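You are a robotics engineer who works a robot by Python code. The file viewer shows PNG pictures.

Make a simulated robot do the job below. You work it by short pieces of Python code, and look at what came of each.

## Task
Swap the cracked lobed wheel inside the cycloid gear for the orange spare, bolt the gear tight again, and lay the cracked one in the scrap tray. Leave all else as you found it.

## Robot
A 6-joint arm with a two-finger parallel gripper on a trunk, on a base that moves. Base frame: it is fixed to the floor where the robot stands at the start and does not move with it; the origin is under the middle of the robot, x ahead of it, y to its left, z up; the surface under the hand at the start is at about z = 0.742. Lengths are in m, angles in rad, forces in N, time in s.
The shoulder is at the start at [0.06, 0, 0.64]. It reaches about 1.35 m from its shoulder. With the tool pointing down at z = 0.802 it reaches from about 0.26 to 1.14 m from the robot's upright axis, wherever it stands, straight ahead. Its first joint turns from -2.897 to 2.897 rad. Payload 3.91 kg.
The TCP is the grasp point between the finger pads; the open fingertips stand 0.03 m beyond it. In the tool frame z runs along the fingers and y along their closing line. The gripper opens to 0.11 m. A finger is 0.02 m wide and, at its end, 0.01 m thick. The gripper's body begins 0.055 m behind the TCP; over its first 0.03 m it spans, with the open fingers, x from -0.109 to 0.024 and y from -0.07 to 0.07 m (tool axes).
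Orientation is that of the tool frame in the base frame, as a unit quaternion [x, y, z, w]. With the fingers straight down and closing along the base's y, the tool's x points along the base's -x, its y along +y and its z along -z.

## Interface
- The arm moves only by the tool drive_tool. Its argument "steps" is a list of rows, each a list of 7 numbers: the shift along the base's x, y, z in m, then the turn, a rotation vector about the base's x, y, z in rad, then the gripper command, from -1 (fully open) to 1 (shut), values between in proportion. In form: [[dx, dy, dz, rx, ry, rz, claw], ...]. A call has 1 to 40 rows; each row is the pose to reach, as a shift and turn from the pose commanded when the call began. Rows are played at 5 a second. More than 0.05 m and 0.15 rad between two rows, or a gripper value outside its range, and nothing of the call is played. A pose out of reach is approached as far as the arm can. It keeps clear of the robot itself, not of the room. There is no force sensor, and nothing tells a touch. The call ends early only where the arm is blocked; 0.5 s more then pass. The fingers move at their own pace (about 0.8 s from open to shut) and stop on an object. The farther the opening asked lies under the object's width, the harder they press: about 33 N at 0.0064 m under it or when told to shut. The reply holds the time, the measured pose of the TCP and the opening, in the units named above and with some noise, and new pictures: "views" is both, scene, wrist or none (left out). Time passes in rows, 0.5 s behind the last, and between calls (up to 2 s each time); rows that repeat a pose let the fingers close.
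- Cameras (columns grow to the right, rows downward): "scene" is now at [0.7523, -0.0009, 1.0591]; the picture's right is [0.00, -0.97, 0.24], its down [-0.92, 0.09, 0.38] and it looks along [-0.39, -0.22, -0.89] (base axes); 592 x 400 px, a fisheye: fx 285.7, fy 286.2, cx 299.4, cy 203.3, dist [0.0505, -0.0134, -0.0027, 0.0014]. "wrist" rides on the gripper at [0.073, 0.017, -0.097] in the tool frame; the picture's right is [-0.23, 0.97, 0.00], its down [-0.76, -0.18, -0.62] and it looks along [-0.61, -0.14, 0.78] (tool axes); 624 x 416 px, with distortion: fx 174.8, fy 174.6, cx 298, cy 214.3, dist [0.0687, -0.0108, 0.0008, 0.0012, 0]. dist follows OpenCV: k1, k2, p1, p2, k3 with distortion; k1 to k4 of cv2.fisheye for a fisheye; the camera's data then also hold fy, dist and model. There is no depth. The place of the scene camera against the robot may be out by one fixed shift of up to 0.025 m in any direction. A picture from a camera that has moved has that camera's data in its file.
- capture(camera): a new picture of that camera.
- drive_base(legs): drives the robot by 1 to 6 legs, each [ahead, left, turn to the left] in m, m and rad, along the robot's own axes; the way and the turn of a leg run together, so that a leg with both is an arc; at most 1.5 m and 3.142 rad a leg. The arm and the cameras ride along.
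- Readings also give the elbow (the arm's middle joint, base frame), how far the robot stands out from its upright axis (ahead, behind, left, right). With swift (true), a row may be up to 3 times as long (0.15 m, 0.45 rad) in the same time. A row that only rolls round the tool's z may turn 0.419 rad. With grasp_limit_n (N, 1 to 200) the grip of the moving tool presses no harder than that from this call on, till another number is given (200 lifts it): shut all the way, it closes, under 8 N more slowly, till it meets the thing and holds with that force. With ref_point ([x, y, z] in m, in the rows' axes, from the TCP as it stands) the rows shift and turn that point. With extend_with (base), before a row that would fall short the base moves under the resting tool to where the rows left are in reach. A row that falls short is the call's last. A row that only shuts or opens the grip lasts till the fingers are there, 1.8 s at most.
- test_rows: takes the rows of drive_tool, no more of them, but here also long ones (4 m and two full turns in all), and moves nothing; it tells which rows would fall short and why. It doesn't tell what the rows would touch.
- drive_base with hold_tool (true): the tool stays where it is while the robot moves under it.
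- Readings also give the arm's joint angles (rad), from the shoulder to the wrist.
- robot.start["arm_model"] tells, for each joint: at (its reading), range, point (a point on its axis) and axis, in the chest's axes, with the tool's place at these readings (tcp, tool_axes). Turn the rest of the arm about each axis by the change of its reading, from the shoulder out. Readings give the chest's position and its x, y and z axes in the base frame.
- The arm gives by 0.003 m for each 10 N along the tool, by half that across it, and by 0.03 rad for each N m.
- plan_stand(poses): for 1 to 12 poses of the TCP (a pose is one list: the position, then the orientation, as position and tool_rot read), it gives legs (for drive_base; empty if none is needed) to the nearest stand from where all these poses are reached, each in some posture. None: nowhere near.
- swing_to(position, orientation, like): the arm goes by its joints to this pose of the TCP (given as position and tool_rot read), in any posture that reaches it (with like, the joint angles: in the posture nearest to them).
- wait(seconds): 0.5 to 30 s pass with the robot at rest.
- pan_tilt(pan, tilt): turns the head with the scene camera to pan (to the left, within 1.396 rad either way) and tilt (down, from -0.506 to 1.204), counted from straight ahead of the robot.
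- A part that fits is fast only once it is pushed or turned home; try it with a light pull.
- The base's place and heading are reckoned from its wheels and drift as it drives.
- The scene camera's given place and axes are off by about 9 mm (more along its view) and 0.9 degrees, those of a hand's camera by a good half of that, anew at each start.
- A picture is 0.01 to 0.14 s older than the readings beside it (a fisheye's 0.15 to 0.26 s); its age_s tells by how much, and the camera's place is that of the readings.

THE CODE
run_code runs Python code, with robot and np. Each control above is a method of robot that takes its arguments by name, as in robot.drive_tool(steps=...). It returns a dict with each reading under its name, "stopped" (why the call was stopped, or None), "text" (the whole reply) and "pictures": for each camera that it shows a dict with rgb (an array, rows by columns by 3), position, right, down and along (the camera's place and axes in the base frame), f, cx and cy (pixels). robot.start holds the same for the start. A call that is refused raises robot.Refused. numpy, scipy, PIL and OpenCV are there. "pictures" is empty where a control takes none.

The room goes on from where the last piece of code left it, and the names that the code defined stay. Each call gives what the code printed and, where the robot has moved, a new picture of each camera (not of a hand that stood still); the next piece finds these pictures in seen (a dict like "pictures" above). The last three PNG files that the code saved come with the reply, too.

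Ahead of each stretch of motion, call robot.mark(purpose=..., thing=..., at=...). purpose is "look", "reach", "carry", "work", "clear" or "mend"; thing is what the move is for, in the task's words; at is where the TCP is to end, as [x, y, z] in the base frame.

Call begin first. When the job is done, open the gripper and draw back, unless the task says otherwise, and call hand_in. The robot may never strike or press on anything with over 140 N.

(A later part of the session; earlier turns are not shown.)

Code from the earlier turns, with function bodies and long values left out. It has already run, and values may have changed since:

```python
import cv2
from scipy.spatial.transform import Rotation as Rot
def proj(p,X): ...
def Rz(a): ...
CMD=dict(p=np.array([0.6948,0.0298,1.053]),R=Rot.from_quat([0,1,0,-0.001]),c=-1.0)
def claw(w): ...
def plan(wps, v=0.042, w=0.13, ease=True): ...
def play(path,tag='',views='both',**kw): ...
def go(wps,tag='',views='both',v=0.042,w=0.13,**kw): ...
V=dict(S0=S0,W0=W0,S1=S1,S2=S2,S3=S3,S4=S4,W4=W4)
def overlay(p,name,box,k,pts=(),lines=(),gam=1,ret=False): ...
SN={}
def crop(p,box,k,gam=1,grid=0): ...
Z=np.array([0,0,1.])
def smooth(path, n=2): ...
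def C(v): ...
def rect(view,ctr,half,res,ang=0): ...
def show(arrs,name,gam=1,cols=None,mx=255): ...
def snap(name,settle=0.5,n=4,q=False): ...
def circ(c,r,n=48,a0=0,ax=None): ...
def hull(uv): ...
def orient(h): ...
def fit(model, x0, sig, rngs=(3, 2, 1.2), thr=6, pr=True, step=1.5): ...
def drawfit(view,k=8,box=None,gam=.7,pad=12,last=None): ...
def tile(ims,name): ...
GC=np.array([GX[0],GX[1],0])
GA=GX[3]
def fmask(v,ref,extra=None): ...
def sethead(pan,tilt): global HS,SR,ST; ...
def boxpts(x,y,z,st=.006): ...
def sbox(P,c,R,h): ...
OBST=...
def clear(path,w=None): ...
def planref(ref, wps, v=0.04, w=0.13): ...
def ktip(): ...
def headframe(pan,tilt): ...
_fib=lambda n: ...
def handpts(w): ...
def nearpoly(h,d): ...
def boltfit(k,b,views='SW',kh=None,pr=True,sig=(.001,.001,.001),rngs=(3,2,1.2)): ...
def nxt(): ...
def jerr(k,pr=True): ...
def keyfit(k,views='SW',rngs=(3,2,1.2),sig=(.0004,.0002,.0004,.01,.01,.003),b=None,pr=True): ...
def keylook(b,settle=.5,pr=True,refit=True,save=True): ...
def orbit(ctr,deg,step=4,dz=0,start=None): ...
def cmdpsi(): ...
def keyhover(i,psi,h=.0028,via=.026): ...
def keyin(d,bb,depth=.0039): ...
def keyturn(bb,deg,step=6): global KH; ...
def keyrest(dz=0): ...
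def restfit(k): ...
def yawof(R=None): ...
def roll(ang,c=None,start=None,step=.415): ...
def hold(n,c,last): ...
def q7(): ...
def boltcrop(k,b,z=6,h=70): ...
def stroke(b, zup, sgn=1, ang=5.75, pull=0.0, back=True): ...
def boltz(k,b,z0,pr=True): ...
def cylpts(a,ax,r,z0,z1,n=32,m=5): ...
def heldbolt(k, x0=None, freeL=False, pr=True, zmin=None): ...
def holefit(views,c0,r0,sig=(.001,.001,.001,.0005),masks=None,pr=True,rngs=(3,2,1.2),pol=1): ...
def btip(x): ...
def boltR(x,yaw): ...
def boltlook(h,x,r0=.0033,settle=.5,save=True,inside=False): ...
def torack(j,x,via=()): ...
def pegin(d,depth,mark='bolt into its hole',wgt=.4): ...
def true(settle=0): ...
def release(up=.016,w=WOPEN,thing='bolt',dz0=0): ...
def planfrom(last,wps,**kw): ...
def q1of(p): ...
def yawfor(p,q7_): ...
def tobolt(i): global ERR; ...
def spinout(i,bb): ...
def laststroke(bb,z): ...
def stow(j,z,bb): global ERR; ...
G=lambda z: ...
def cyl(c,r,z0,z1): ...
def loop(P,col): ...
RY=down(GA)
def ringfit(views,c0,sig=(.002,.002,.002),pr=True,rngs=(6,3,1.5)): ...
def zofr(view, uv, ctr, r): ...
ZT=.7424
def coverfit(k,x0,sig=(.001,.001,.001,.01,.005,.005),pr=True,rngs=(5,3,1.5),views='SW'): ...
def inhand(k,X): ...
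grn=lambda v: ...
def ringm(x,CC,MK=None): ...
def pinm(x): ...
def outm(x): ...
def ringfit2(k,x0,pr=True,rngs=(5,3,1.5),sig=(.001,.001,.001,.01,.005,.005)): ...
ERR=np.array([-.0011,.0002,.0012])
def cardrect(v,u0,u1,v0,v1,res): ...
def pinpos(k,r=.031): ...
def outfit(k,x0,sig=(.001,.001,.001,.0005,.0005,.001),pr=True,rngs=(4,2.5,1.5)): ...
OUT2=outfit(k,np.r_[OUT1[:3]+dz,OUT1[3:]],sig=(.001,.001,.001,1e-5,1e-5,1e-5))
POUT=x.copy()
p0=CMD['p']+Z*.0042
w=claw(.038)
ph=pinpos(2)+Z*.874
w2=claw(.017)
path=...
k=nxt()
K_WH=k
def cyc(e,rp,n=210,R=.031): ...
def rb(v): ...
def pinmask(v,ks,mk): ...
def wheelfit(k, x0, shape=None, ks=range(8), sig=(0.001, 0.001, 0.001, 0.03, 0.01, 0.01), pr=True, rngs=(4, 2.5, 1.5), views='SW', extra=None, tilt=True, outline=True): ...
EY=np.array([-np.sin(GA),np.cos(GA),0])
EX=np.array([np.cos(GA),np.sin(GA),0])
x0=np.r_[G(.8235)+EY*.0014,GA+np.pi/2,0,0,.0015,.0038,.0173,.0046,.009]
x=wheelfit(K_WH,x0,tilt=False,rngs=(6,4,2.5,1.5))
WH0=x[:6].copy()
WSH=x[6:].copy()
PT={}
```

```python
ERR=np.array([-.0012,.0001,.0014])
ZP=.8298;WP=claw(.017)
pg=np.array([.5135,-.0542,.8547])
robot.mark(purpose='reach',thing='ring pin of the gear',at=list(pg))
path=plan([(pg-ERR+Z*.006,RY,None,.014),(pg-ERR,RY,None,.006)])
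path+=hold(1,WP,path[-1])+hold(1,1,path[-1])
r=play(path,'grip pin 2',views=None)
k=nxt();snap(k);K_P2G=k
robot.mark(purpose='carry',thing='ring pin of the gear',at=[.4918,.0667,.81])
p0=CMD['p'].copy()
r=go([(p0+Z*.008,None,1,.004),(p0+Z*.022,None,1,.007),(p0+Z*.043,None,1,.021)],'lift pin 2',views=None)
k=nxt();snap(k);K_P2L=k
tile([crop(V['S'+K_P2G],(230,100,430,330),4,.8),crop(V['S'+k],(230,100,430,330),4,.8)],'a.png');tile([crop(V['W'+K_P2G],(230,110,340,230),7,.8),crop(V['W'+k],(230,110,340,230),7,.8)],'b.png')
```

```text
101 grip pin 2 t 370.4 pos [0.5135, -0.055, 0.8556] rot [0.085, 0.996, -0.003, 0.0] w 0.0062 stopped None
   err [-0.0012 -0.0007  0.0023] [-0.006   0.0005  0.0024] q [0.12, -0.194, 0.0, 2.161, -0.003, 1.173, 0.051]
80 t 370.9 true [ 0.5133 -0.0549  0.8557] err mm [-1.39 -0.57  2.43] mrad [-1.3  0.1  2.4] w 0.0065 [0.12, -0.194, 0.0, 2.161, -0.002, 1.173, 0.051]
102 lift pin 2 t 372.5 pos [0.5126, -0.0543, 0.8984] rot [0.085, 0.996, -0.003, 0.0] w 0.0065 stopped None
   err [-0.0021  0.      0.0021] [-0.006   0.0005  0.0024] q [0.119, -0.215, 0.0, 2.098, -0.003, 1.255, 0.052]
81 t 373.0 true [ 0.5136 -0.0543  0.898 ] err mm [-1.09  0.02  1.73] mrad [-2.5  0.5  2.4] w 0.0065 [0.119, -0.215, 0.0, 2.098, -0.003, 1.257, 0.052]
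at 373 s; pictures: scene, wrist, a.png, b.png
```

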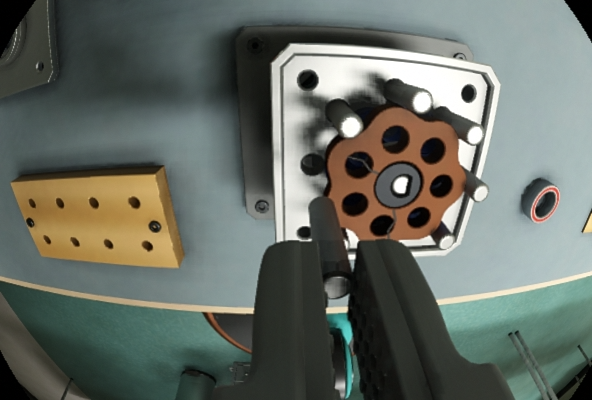

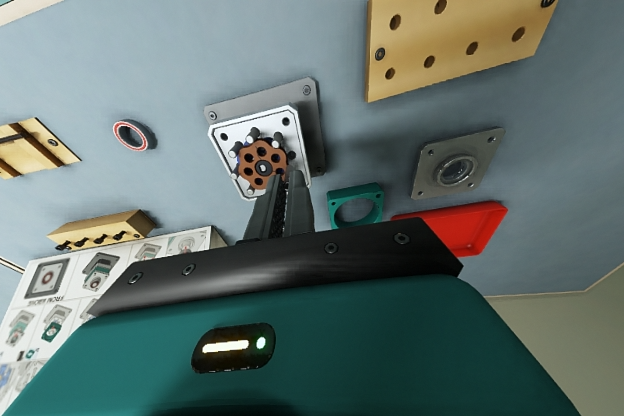

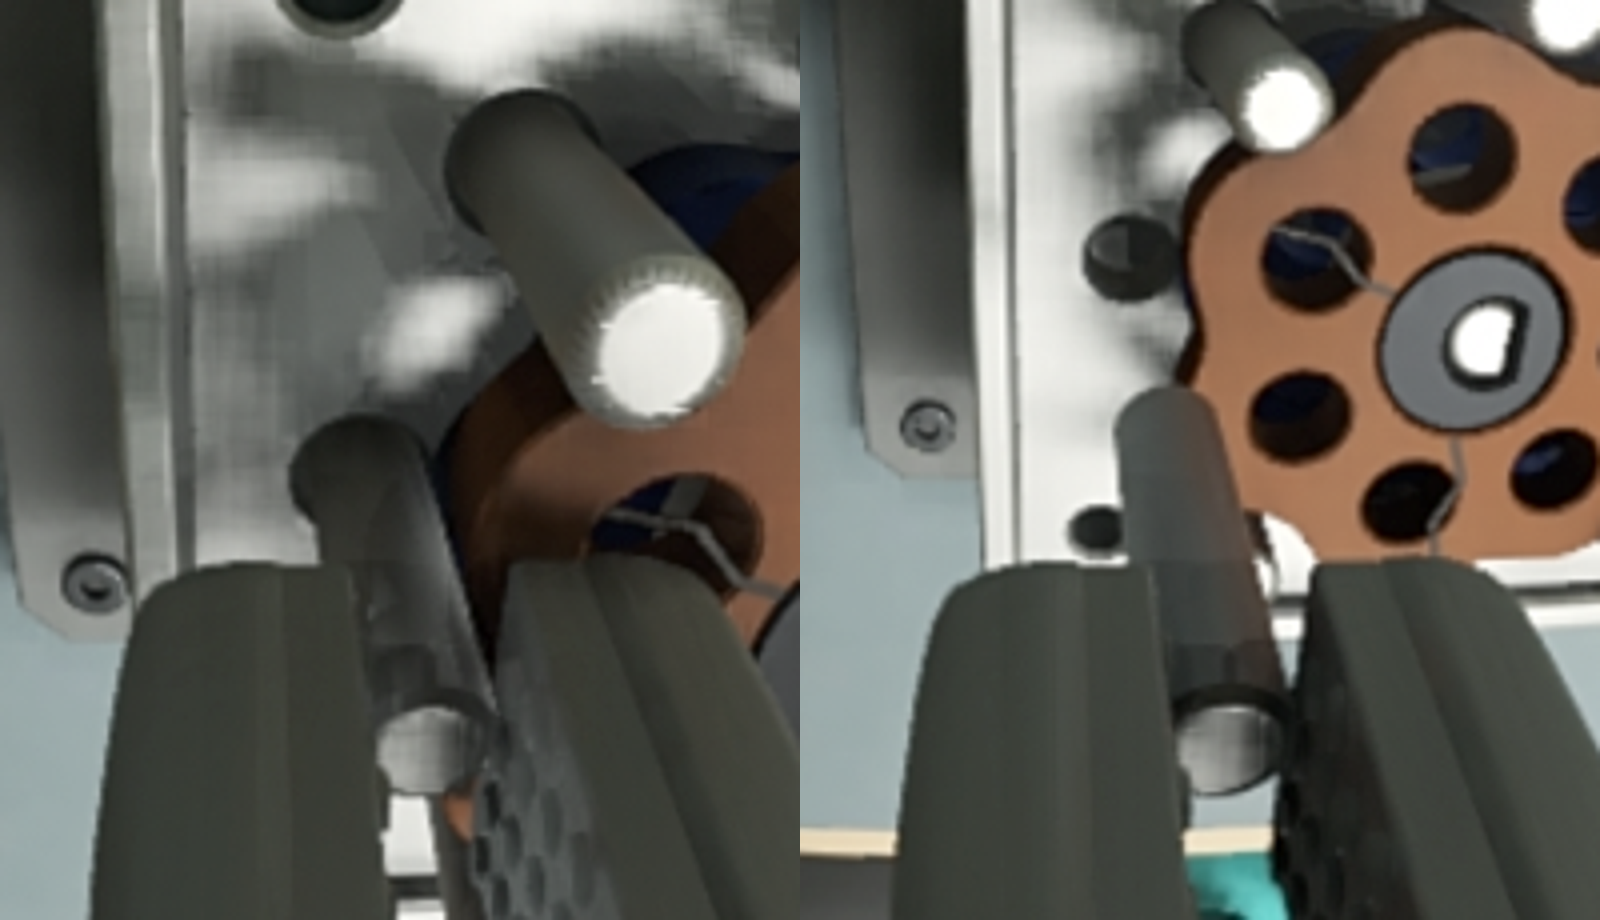

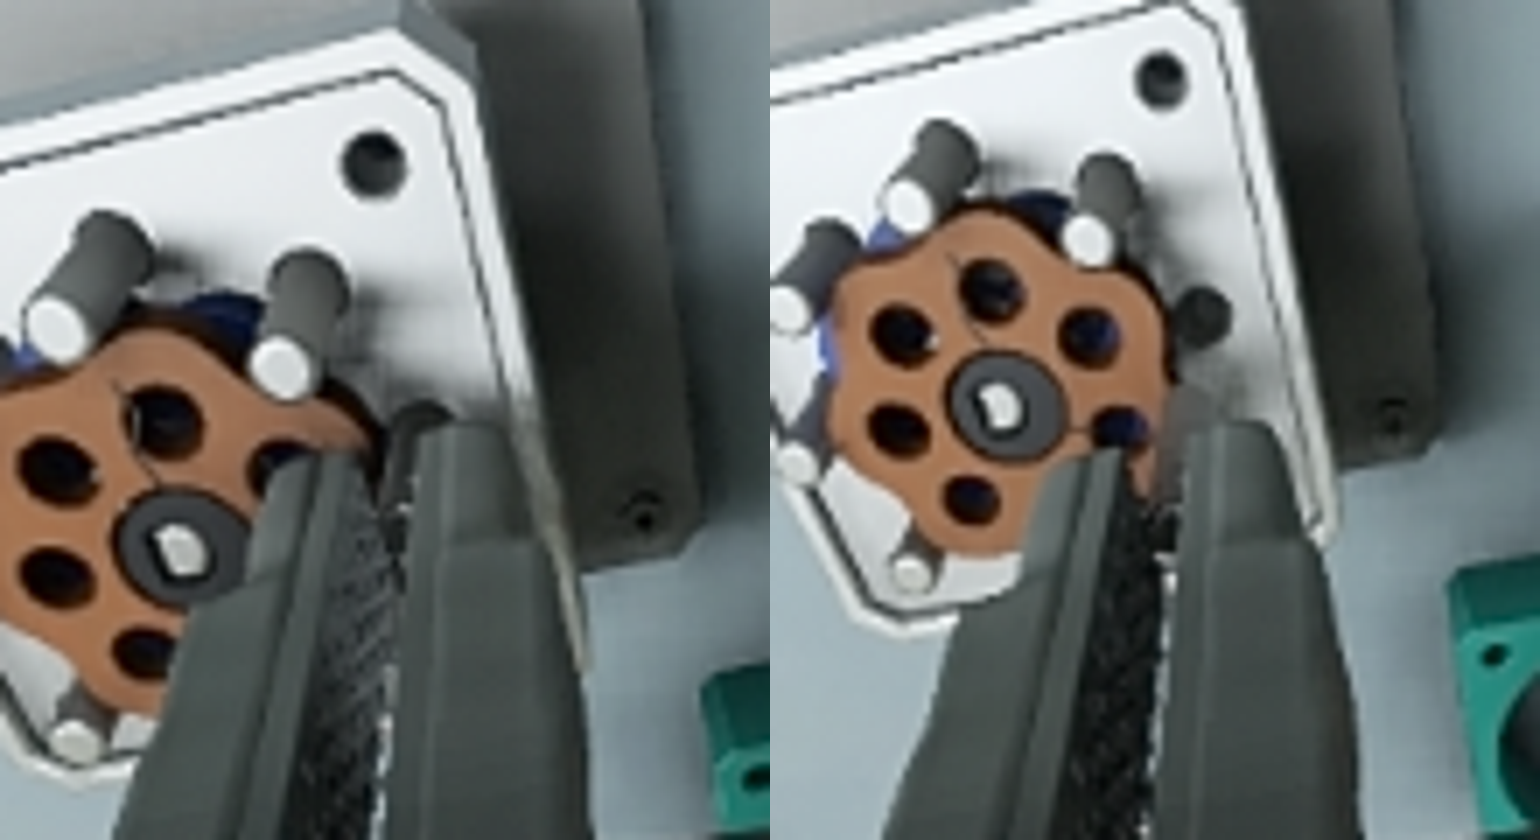

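```python
def pinshape(top,R,L,r=.0035,ch=.0007):
    return top+R.apply(np.vstack([circ([0,0,0],r-ch,32),circ([0,0,-ch],r,32),circ([0,0,-L+ch],r,32),circ([0,0,-L],r-ch,32)]))
def pinfit(k,x0,sig=(.0005,.0005,.0005,.02,.02,.003,.0002),pr=True,rngs=(3,2,1.2),zmin=None,views='SW'):
    CC={v+k:C(v+k) for v in views};MK={v:fmask(v,np.array(x0[:3])-Z*.01) for v in CC}
    def m(x):
        R=Rot.from_rotvec([x[3],x[4],0]);M=[]
        for v,c in CC.items():
            mk=MK[v]
            if zmin is not None:
                a,b=proj(c,[x[:3],x[:3]+R.apply([0,0,zmin-x[2]])]);mk=(lambda P,a=a,b=b,m0=MK[v]:m0(P)&((P-b)@(a-b)>0))
            M.append(dict(view=v,uv=orient(hull(proj(c,pinshape(x[:3],R,x[5],x[6])))),pol=0,mask=mk,thr=3))
            if v[0]=='S': M.append(dict(view=v,uv=orient(proj(c,x[:3]+R.apply(circ([0,0,0],x[6]-.0007)))),pol=-1,thr=5))
        return M
    return fit(m,x0,sig,rngs=rngs,pr=pr,step=1.)
k=K_P2L;top=SN[k]['p']+SN[k]['R'].apply([0,0,.0259])
ims=[]
for v,box,kk in(('S'+k,(290,170,370,310),7),('W'+k,(275,150,315,200),19)):
    ims.append(overlay(C(v),None,box,kk,lines=[(circ(top,.0028),'red')]+[(circ(top-Z*L,.0033),c) for L,c in((.030,'yellow'),(.035,'cyan'),(.040,'magenta'))],gam=.8,ret=True))
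tile(ims,'a.png')
H2=holefit(['S'+k,'W'+k],pinpos(2)+Z*.804,.0043)
tile([drawfit('S'+k,14),drawfit('W'+k,20)],'b.png')
PB={0:np.array([.4918,.0667,.757]),4:np.array([.4563,.0731,.757])}
for i in PB:
    x=holefit(['S'+k,'W'+k,'S'+K_WH,'W'+K_WH,'W'+K_P2G],PB[i],.004);PB[i]=x[:3]
tile([drawfit('S'+k,14),drawfit('W'+k,14),drawfit('W'+K_P2G,14)],'c.png')
```

```text
hole [ 0.5138 -0.0539  0.8043  0.0049] shift [0.01 0.11 0.29] sd [0.06 0.03 0.15 0.02] [65, 24]
  hole [0.492  0.0665 0.7575 0.0046] shift [ 0.19 -0.17  0.46] sd [0.03 0.06 0.08 0.02] [37, 33, 40, 37, 41]
  hole [0.4565 0.0727 0.7575 0.0046] shift [ 0.22 -0.37  0.46] sd [0.03 0.05 0.09 0.02] [33, 42, 35, 48, 45]
at 373 s; pictures: a.png, b.png, c.png
```

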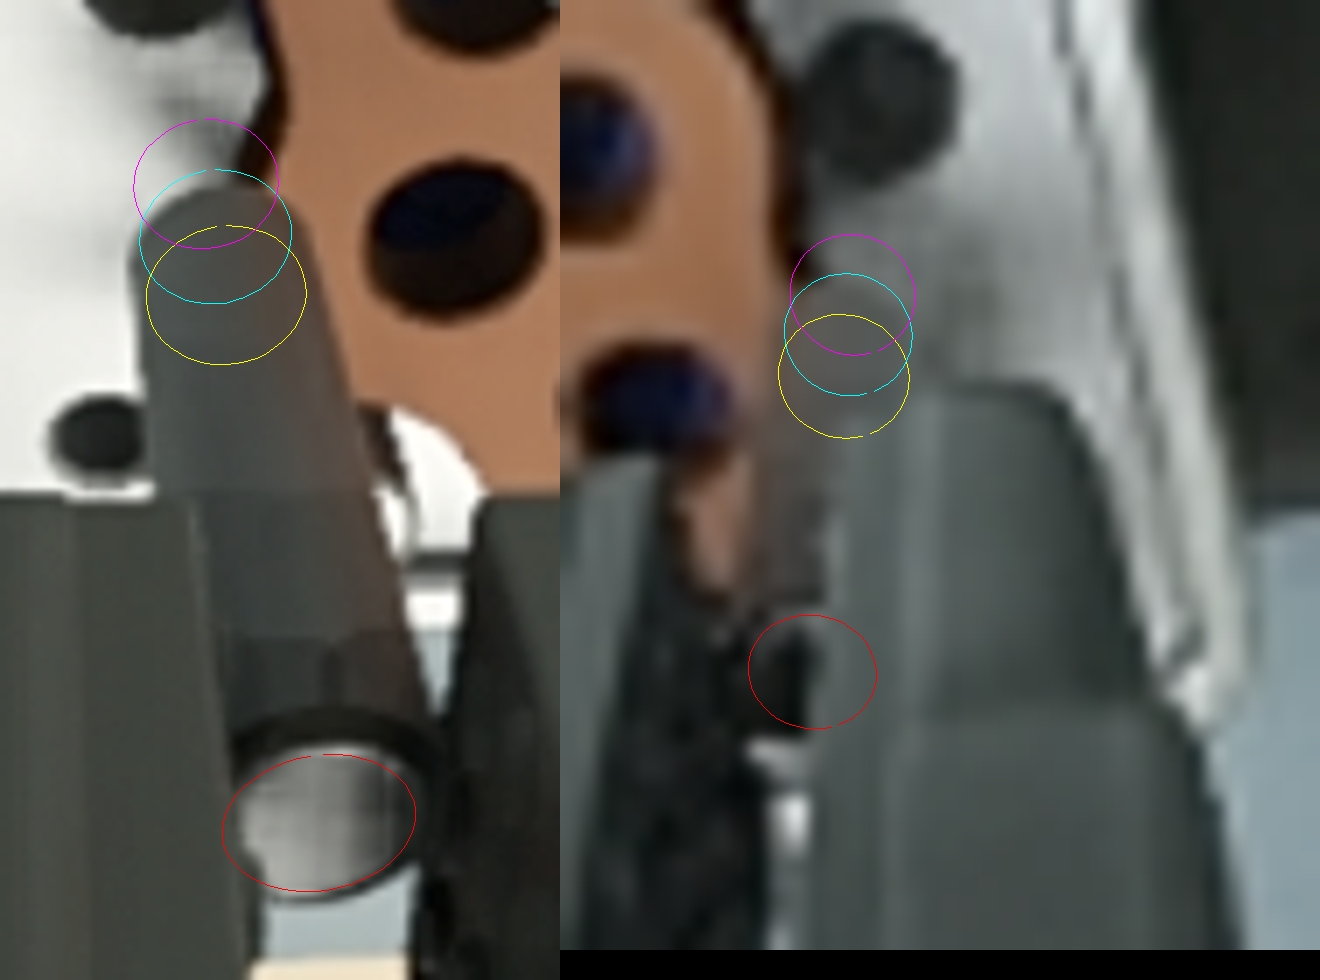

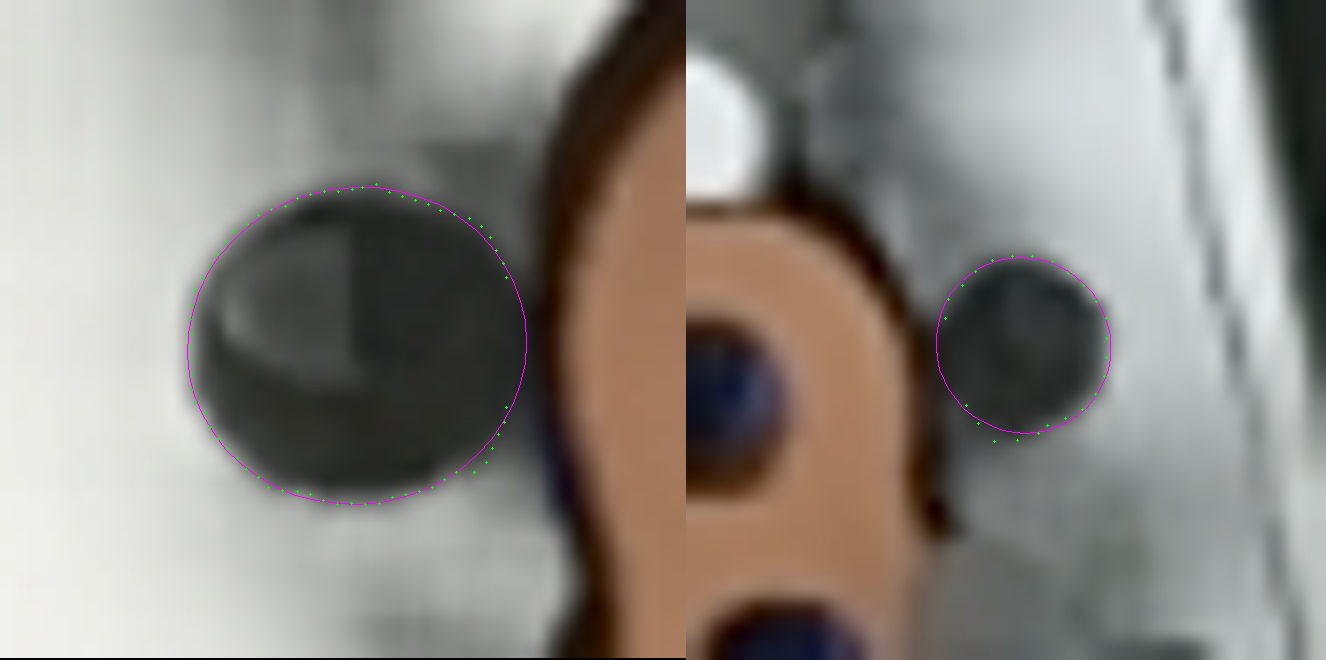

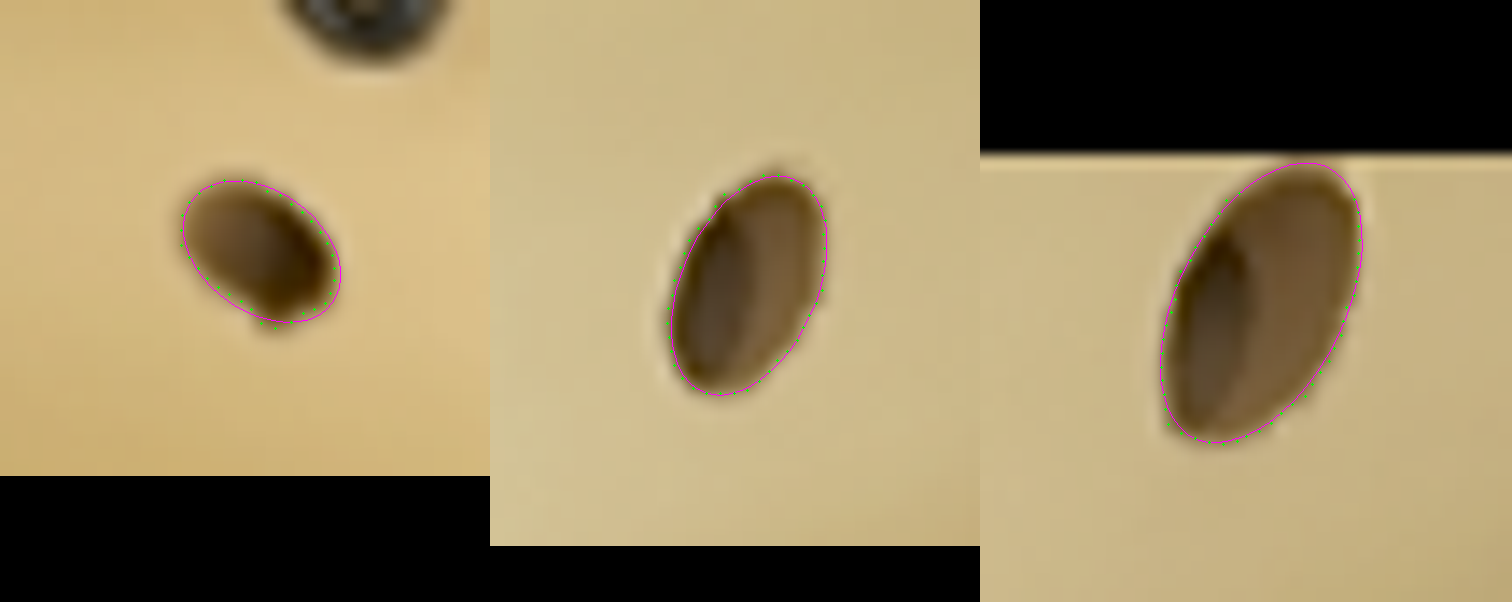

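```python
def pinshape(top,R,L,r=.004,ch=.001):
    return top+R.apply(np.vstack([circ([0,0,0],r-ch,32),circ([0,0,-ch],r,32),circ([0,0,-L+ch],r,32),circ([0,0,-L],r-ch,32)]))
def pinfit(k,x0,L=None,r=None,sig=(.0005,.0005,.0005,.02,.02),pr=True,rngs=(3,2,1.2),zmin=None,views='SW',zfix=None):
    CC={v+k:C(v+k) for v in views};MK={v:fmask(v,np.array(x0[:3])-Z*.01) for v in CC}
    def m(x):
        R=Rot.from_rotvec([x[3],x[4],0]);M=[];LL=L or x[5];rr=r or x[6];top=x[:3] if zfix is None else np.r_[x[:2],zfix]
        for v,c in CC.items():
            mk=MK[v]
            if zmin is not None:
                a,b=proj(c,[top,top+R.apply([0,0,zmin-top[2]])]);mk=(lambda P,a=a,b=b,m0=MK[v]:m0(P)&((P-b)@(a-b)>0))
            M.append(dict(view=v,uv=orient(hull(proj(c,pinshape(top,R,LL,rr)))),pol=0,mask=mk,thr=3))
            if v[0]=='S': M.append(dict(view=v,uv=orient(proj(c,top+R.apply(circ([0,0,0],rr-.001)))),pol=-1,thr=5))
        return M
    x=fit(m,x0,np.r_[sig,[.003,.0003][:len(x0)-5]],rngs=rngs,pr=pr,step=1.)
    if zfix is not None: x[2]=zfix
    return x
k=K_P2L
x=pinfit(k,np.r_[top,0,0,.0345,.004],zfix=top[2])
print(inhand(k,x[:3]),inhand(k,x[:3]+Rot.from_rotvec([x[3],x[4],0]).apply([0,0,-x[5]])))
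tile([drawfit('S'+k,7,(290,170,370,310)),drawfit('W'+k,19,(275,150,315,200))],'a.png')
ims=[]
for v in ('W'+K_P2G,'W'+k):
    u=proj(C(v),PB[0])[0];box=(int(u[0])-14,int(u[1])-14,int(u[0])+14,int(u[1])+14)
    ims.append(overlay(C(v),None,box,22,lines=[(circ(PB[0]-Z*d,.0045),c) for d,c in((0,'red'),(.006,'yellow'),(.009,'cyan'),(.012,'magenta'))],gam=.8,ret=True))
v='S'+k;u=proj(C(v),H2[:3])[0];box=(int(u[0])-16,int(u[1])-16,int(u[0])+16,int(u[1])+16)
ims.append(overlay(C(v),None,box,19,lines=[(circ(H2[:3]-Z*d,.0042),c) for d,c in((.001,'red'),(.006,'yellow'),(.009,'cyan'),(.012,'magenta'))],gam=.5,ret=True))
tile(ims,'b.png')
```

```text
n [90, 54, 15] med 0.17381885056870416 
 x [ 0.5138 -0.0545  0.8721  0.0023  0.0082  0.0335  0.0039] 
 sd [0.02   0.0256 0.5    0.9737 2.3735 0.152  0.0139]
[-0.0002 -0.0001  0.0259] [0.0001 0.     0.0594]
at 373 s; pictures: a.png, b.png
```

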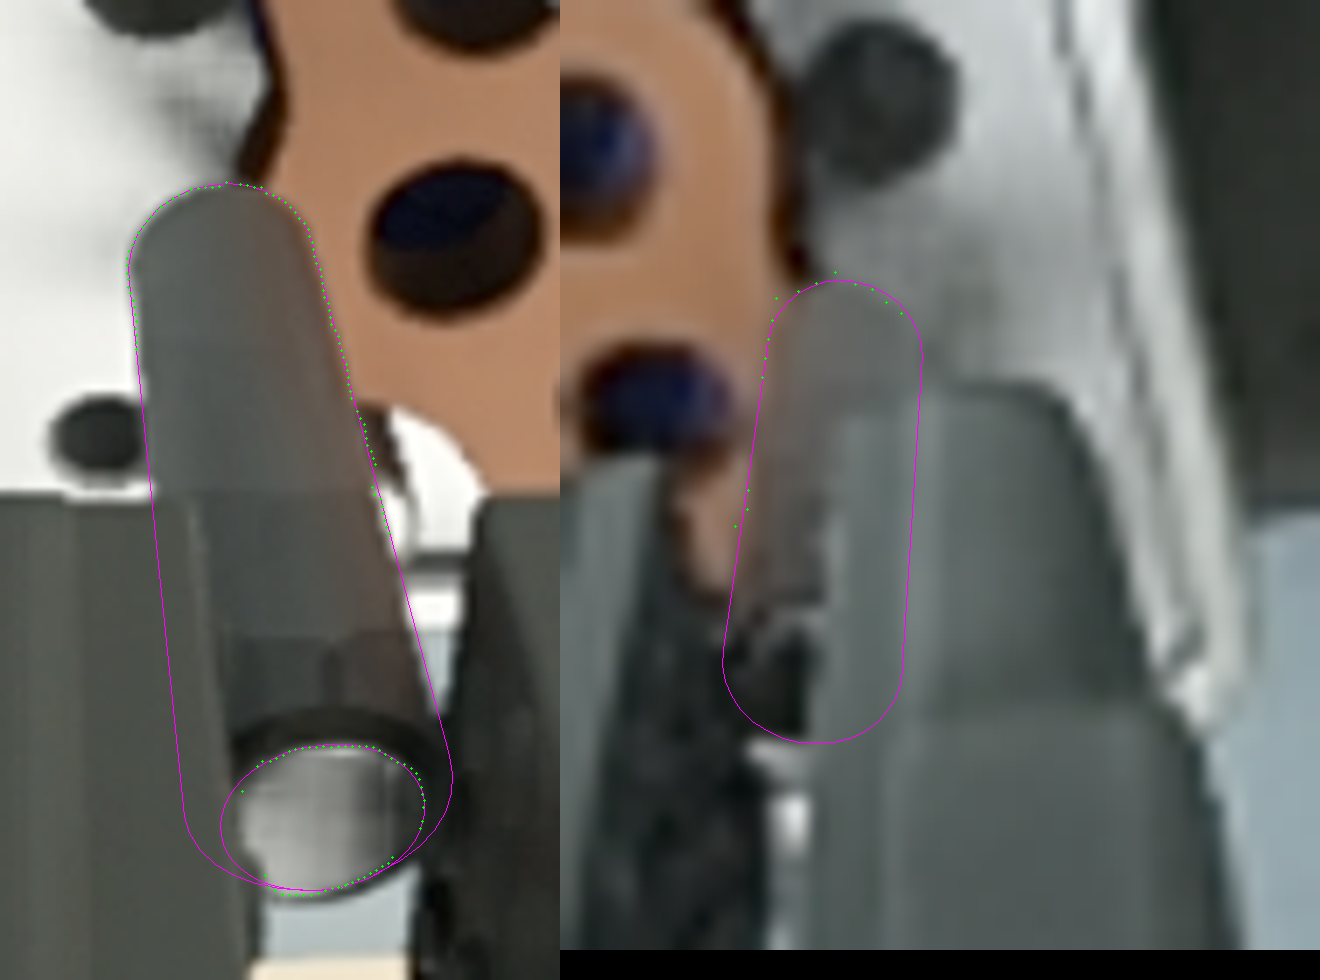

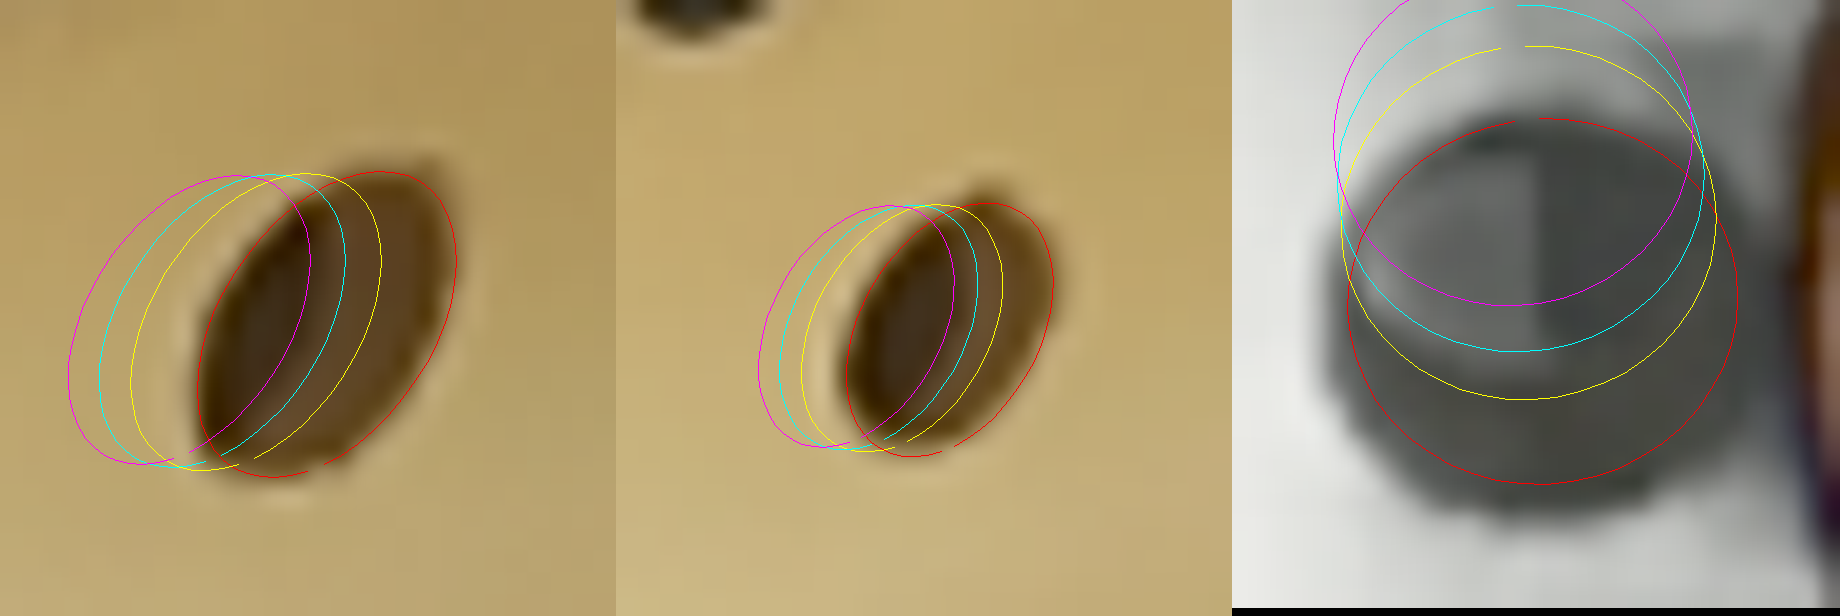

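```python
PL=.0335;PR=.00395
PH=dict(top=inhand(k,x[:3]),tip=inhand(k,x[:3]+Rot.from_rotvec([x[3],x[4],0]).apply([0,0,-x[5]])))
def heldpin(k,zmin=None,pr=True):
    p,R=SN[k]['p'],SN[k]['R'];top=p+R.apply(PH['top']);tip=p+R.apply(PH['tip']);a=(top-tip)/np.linalg.norm(top-tip)
    x=pinfit(k,np.r_[top,-a[1],a[0]],PL,PR,sig=(.0005,.0005,.0003,.02,.02),pr=False,zmin=zmin)
    tip2=x[:3]+Rot.from_rotvec([x[3],x[4],0]).apply([0,0,-PL])
    if pr: print('  pin in hand top',(inhand(k,x[:3])*1e3).round(2),'tip',(inhand(k,tip2)*1e3).round(2),'tilt',(x[3:]*1e3).round(1),[len(q) for q in fit.last[1]])
    return x[:3],tip2
def pinlook(h,r0,inside=False,fith=True):
    k=nxt();snap(k);top,tip=heldpin(k,zmin=h[2]+.002 if inside else None);last=fit.last;hh=h
    if not inside and fith:
        MK={v+k:fmask(v+k,h,nearpoly(hull(proj(C(v+k),pinshape(top,Rz(0),PL))),2 if v=='S' else 1.2)) for v in 'SW'}
        hh=holefit(list(MK),h,r0,sig=(.0004,.0004,.0002,.0001),masks=MK,rngs=(2,1.2))[:3]
    print('  tip-hole mm',((tip-hh)*1e3).round(2),'top',top)
    tile([drawfit('S'+k,6,(270,150,390,310),last=last),drawfit('W'+k,16,(265,140,325,200),last=last)],'k%s.png'%k)
    return tip-hh,top,tip
def toboard(h):
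    pt=h+Z*.003-RY.apply(PH['tip']);robot.mark(purpose='carry',thing='ring pin to the pin board',at=list(pt-Z*.012))
    p0=CMD['p'];mid=np.r_[GC[:2]+EY[:2]*.07+(pt-GC)[:2]@EX[:2]*EX[:2]*.4,max(p0[2],.897)]
    path=smooth(plan([(mid,RY,1),(pt+[0,-.012,.045],RY,1),(pt+Z*.012-ERR,RY,1,.03)],v=.036),2)
    path+=planfrom(path[-1],[(pt-ERR,RY,1,.007)]);clear(path,.0065)
    return play(path,'to board',views=None)
toboard(PB[0]);d,top,tip=pinlook(PB[0],.0046)
```

```text
{}
103 to board t 375.3 pos [0.4927, 0.0669, 0.8206] rot [0.085, 0.996, 0.001, 0.0] w 0.0065 stopped None
   err [-0.0005  0.0005  0.0021] [ 0.002  -0.0002  0.0024] q [-0.154, -0.204, 0.0, 2.239, 0.002, 1.103, 0.323]
82 t 375.8 true [0.4925 0.067  0.8194] err mm [-0.73  0.57  0.95] mrad [ 2.5 -0.4  2.1] w 0.0065 [-0.154, -0.204, 0.0, 2.239, 0.002, 1.103, 0.323]
  pin in hand top [-0.22 -0.23 26.  ] tip [-0.07 -0.06 59.5 ] tilt [8.2 3.2] [86, 30, 17]
  hole [0.4922 0.0665 0.7587 0.0051] shift [0.23 0.01 1.26] sd [0.06 0.02 0.12 0.02] [57, 14]
  tip-hole mm [0.39 0.5  1.21] top [0.4927 0.0668 0.7934]
at 376 s; pictures: scene, wrist, k82.png
```

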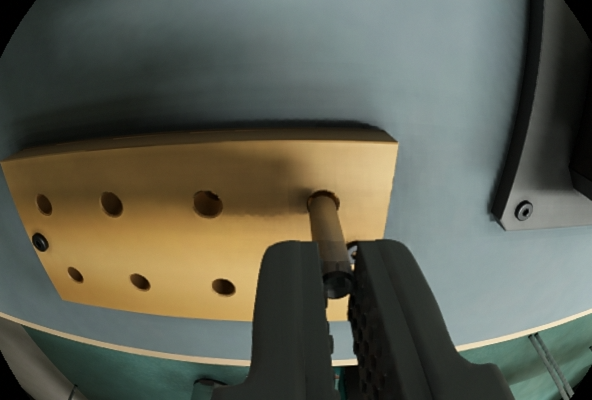

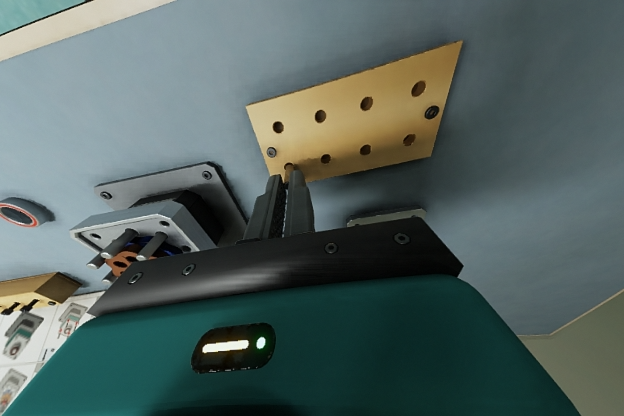

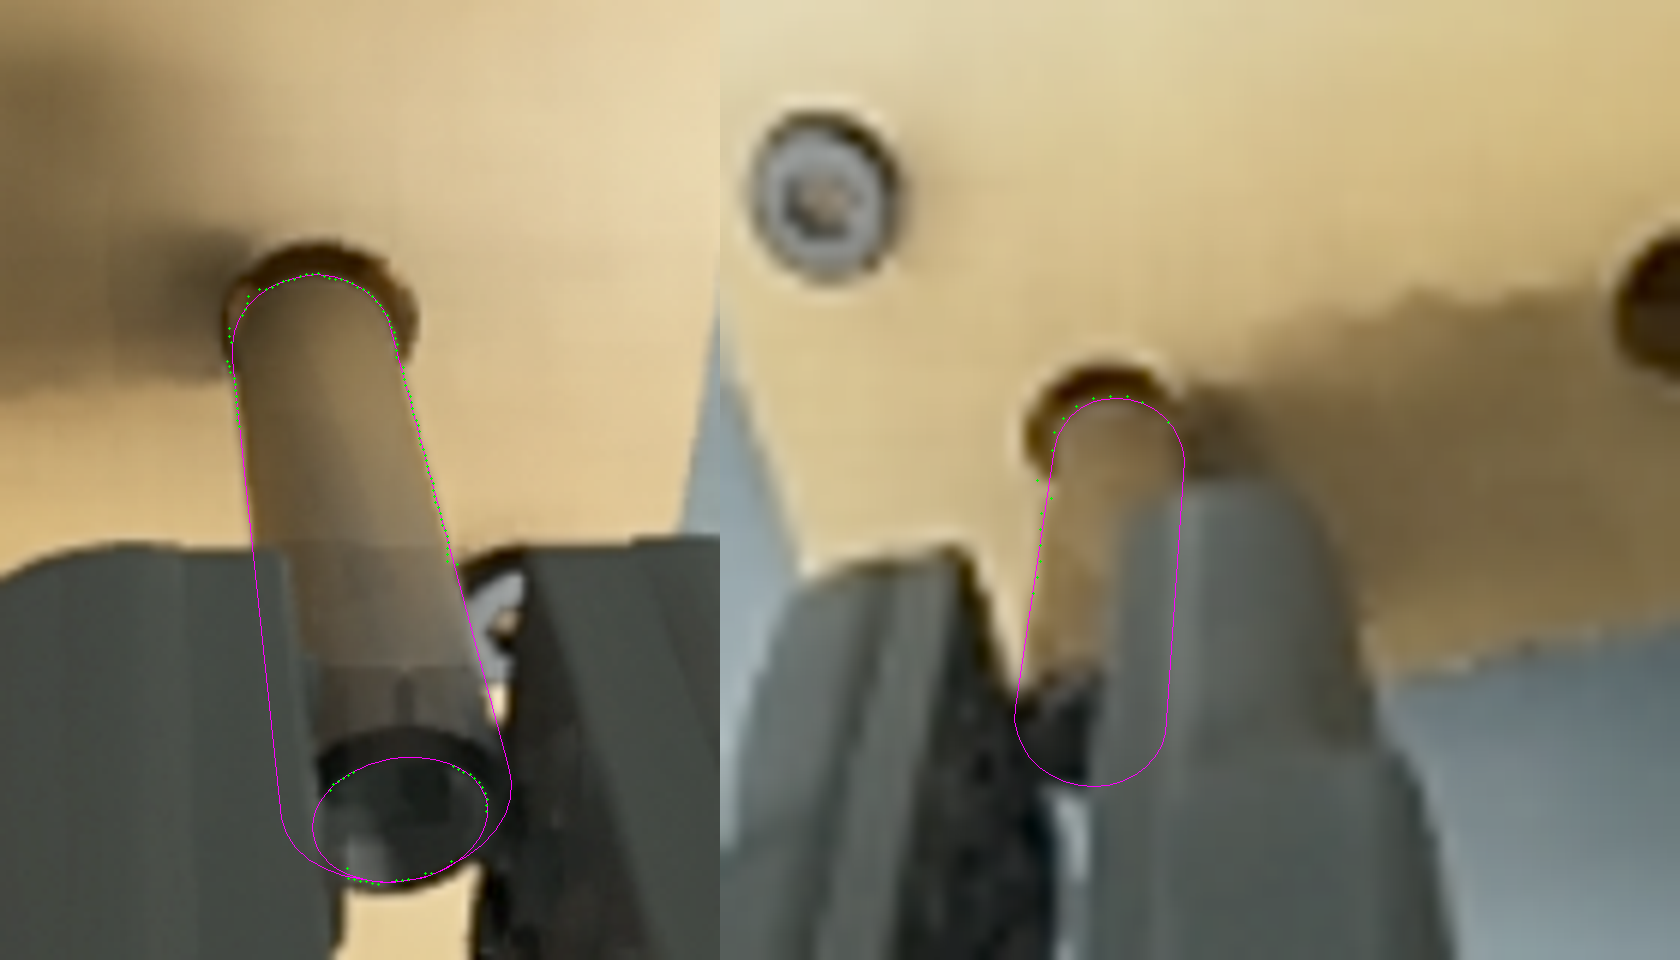

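```python
PB[0]=np.array([.4921,.0665,.7578]);d=tip-PB[0]
pegin(d,.0093,mark='ring pin to the pin board')
d,top,tip=pinlook(PB[0],.0046,inside=True)
```

```text
104 enter t 377.8 pos [0.4925, 0.0659, 0.8078] rot [0.085, 0.996, 0.002, 0.0] w 0.0065 stopped None
   err [-0.0004 -0.0001  0.0009] [ 0.004  -0.0003  0.0024] q [-0.152, -0.197, 0.0, 2.255, 0.002, 1.082, 0.321]
83 t 378.3 true [0.4921 0.0661 0.8086] err mm [-0.81  0.03  1.77] mrad [ 2.5 -0.2  2.1] w 0.0065 [-0.152, -0.197, 0.0, 2.255, 0.002, 1.082, 0.321]
  pin in hand top [-0.79  0.04 25.53] tip [ 0.18 -0.27 59.02] tilt [-1.7 29.9] [21, 25, 5]
  tip-hole mm [-0.19 -0.53 -8.18] top [0.4929 0.066  0.7831]
at 378 s; pictures: scene, wrist, k83.png
```

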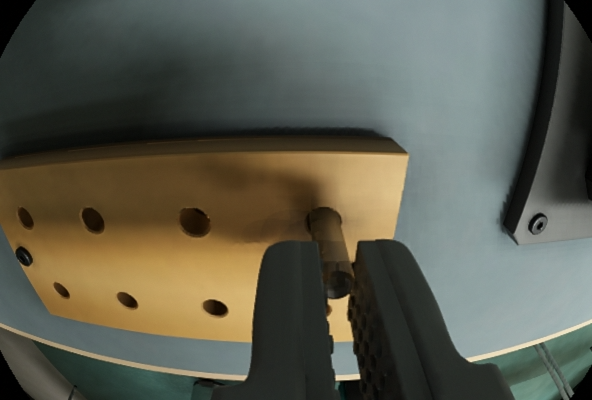

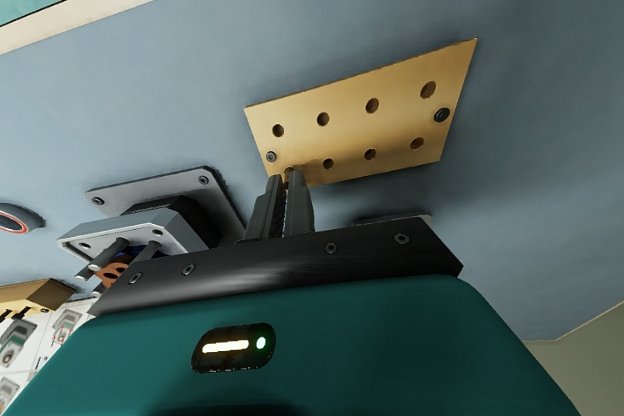

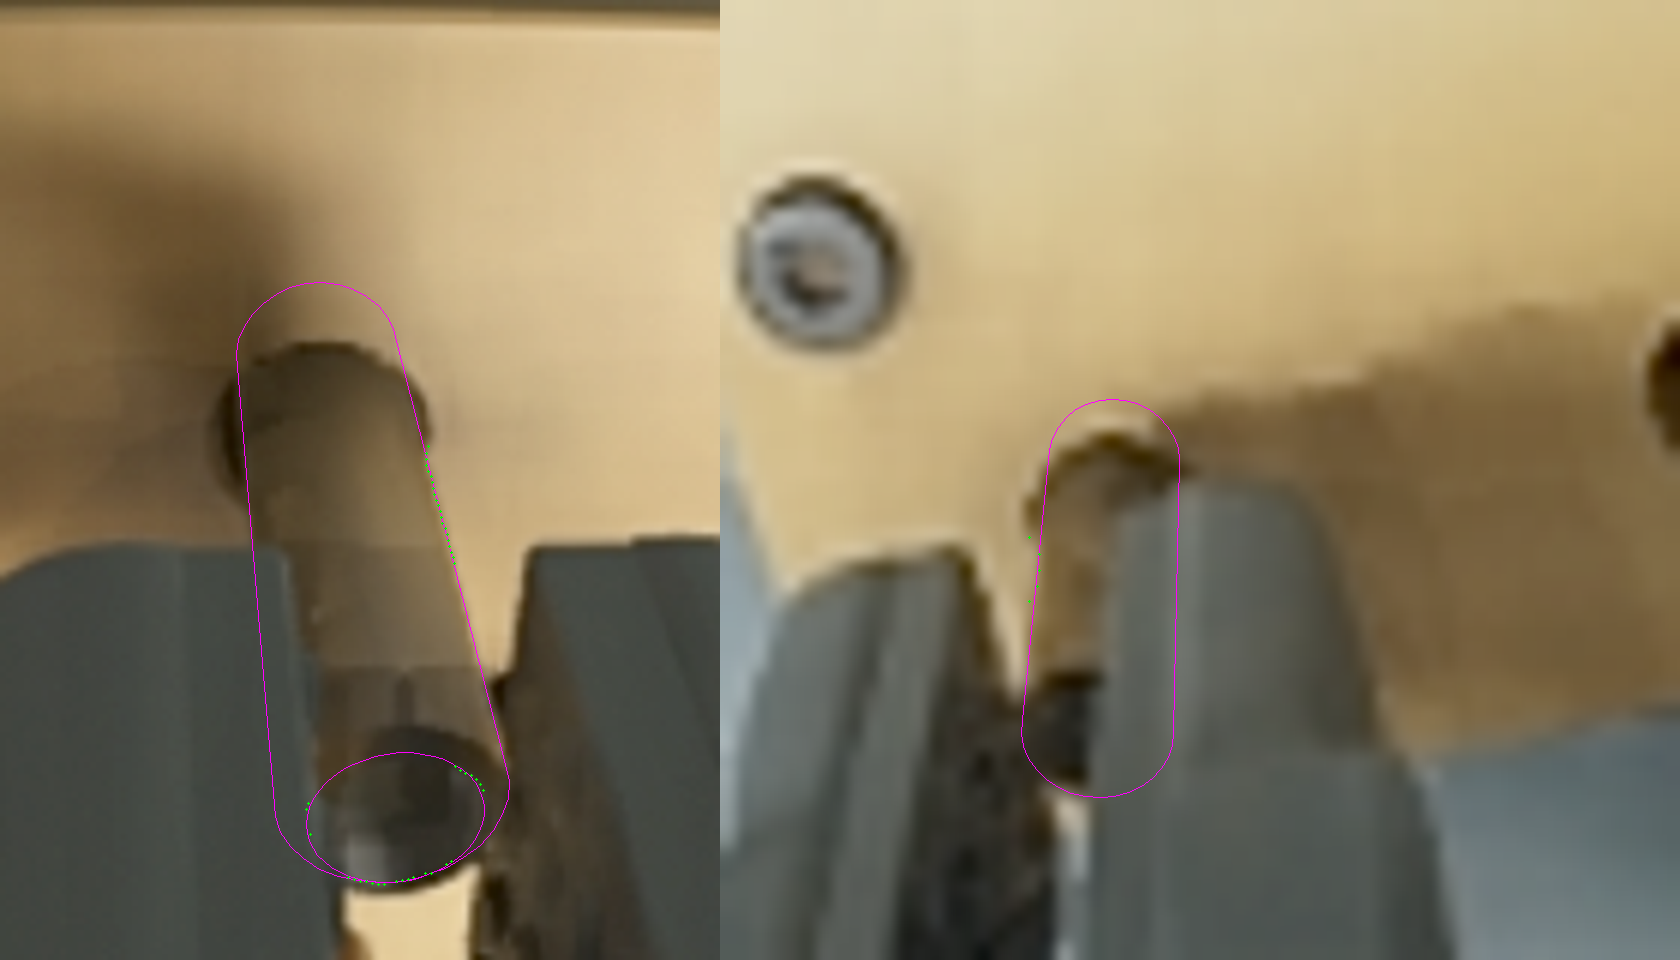

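```python
def frompin(pg,rise=.03,dz0=-.0006,thing='ring pin'):
    p0=CMD['p']+Z*dz0;robot.mark(purpose='clear',thing=thing,at=list(p0+Z*rise))
    return play([(p0,RY,1),(p0,RY,claw(.011)),(p0,RY,WP),(p0+Z*.005,RY,WP),(p0+Z*.018,RY,WP)],'release pin',views=None)
frompin(None)
OBST['p0']=(PB[0]+Z*.008,Rz(GA),np.array([.004,.004,.017]))
pg=np.array([.5030,-.1151,.8545])
robot.mark(purpose='reach',thing='opposite ring pin of the gear',at=list(pg))
path=smooth(plan([(CMD['p']+[.002,-.02,.045],RY,WP),(G(.892)+EY*.07,RY,WP),(pg+EY*.015+Z*.034,RY,WP),(pg+Z*.016-ERR,RY,WP,.02)],v=.04),2)
path+=planfrom(path[-1],[(pg+Z*.005-ERR,RY,WP,.011),(pg-ERR,RY,WP,.005)])
path+=hold(1,WP,path[-1]);clear(path[:-3])
r=play(path,'to pin 6',views=None)
k=nxt();snap(k,.5)
x=wheelfit(k,WH0,WSH,ks=[0,1,3,4,5,6,7],tilt=False);print('rel',Rz(-GA).apply(x[:3]-GC)*1e3,np.degrees(x[3]-GA))
tile([crop(V['S'+k],(130,60,430,330),3,.8),crop(V['W'+k],(240,110,360,230),6.75,.8)],'a.png')
```

```text
105 release pin t 380.6 pos [0.4916, 0.0655, 0.8268] rot [0.085, 0.996, 0.002, -0.001] w 0.0174 stopped None
   err [-0.0013 -0.0005  0.0025] [0.0042 0.0016 0.0024] q [-0.152, -0.209, 0.0, 2.231, 0.002, 1.119, 0.321]
{('fingers', 'hub'): 15, ('fingers', 'pins'): 9}
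106 to pin 6 t 383.3 pos [0.5024, -0.1164, 0.8538] rot [0.086, 0.996, 0.001, -0.002] w 0.0174 stopped None
   err [-0.0018 -0.0012  0.0007] [0.0023 0.0038 0.0004] q [0.257, -0.19, 0.0, 2.161, 0.002, 1.173, -0.087]
84 t 383.8 true [ 0.5028 -0.1153  0.8541] err mm [-1.39 -0.14  1.04] mrad [2.5 1.9 2.1] w 0.0174 [0.257, -0.19, 0.0, 2.161, 0.002, 1.171, -0.087]
n [57, 52, 0, 0, 0, 21, 57, 71, 89, 63, 26, 26, 20, 0, 0, 17, 24, 33] med 0.3386372556169731 
 x [ 0.5088 -0.0836  0.8243  1.3988  0.     -0.    ] 
 sd [ 0.0132  0.0202  0.0235  0.9498 10.     10.    ]
rel [  0.1647   1.059  824.3336] 90.0393520775847
at 384 s; pictures: scene, wrist, a.png
```

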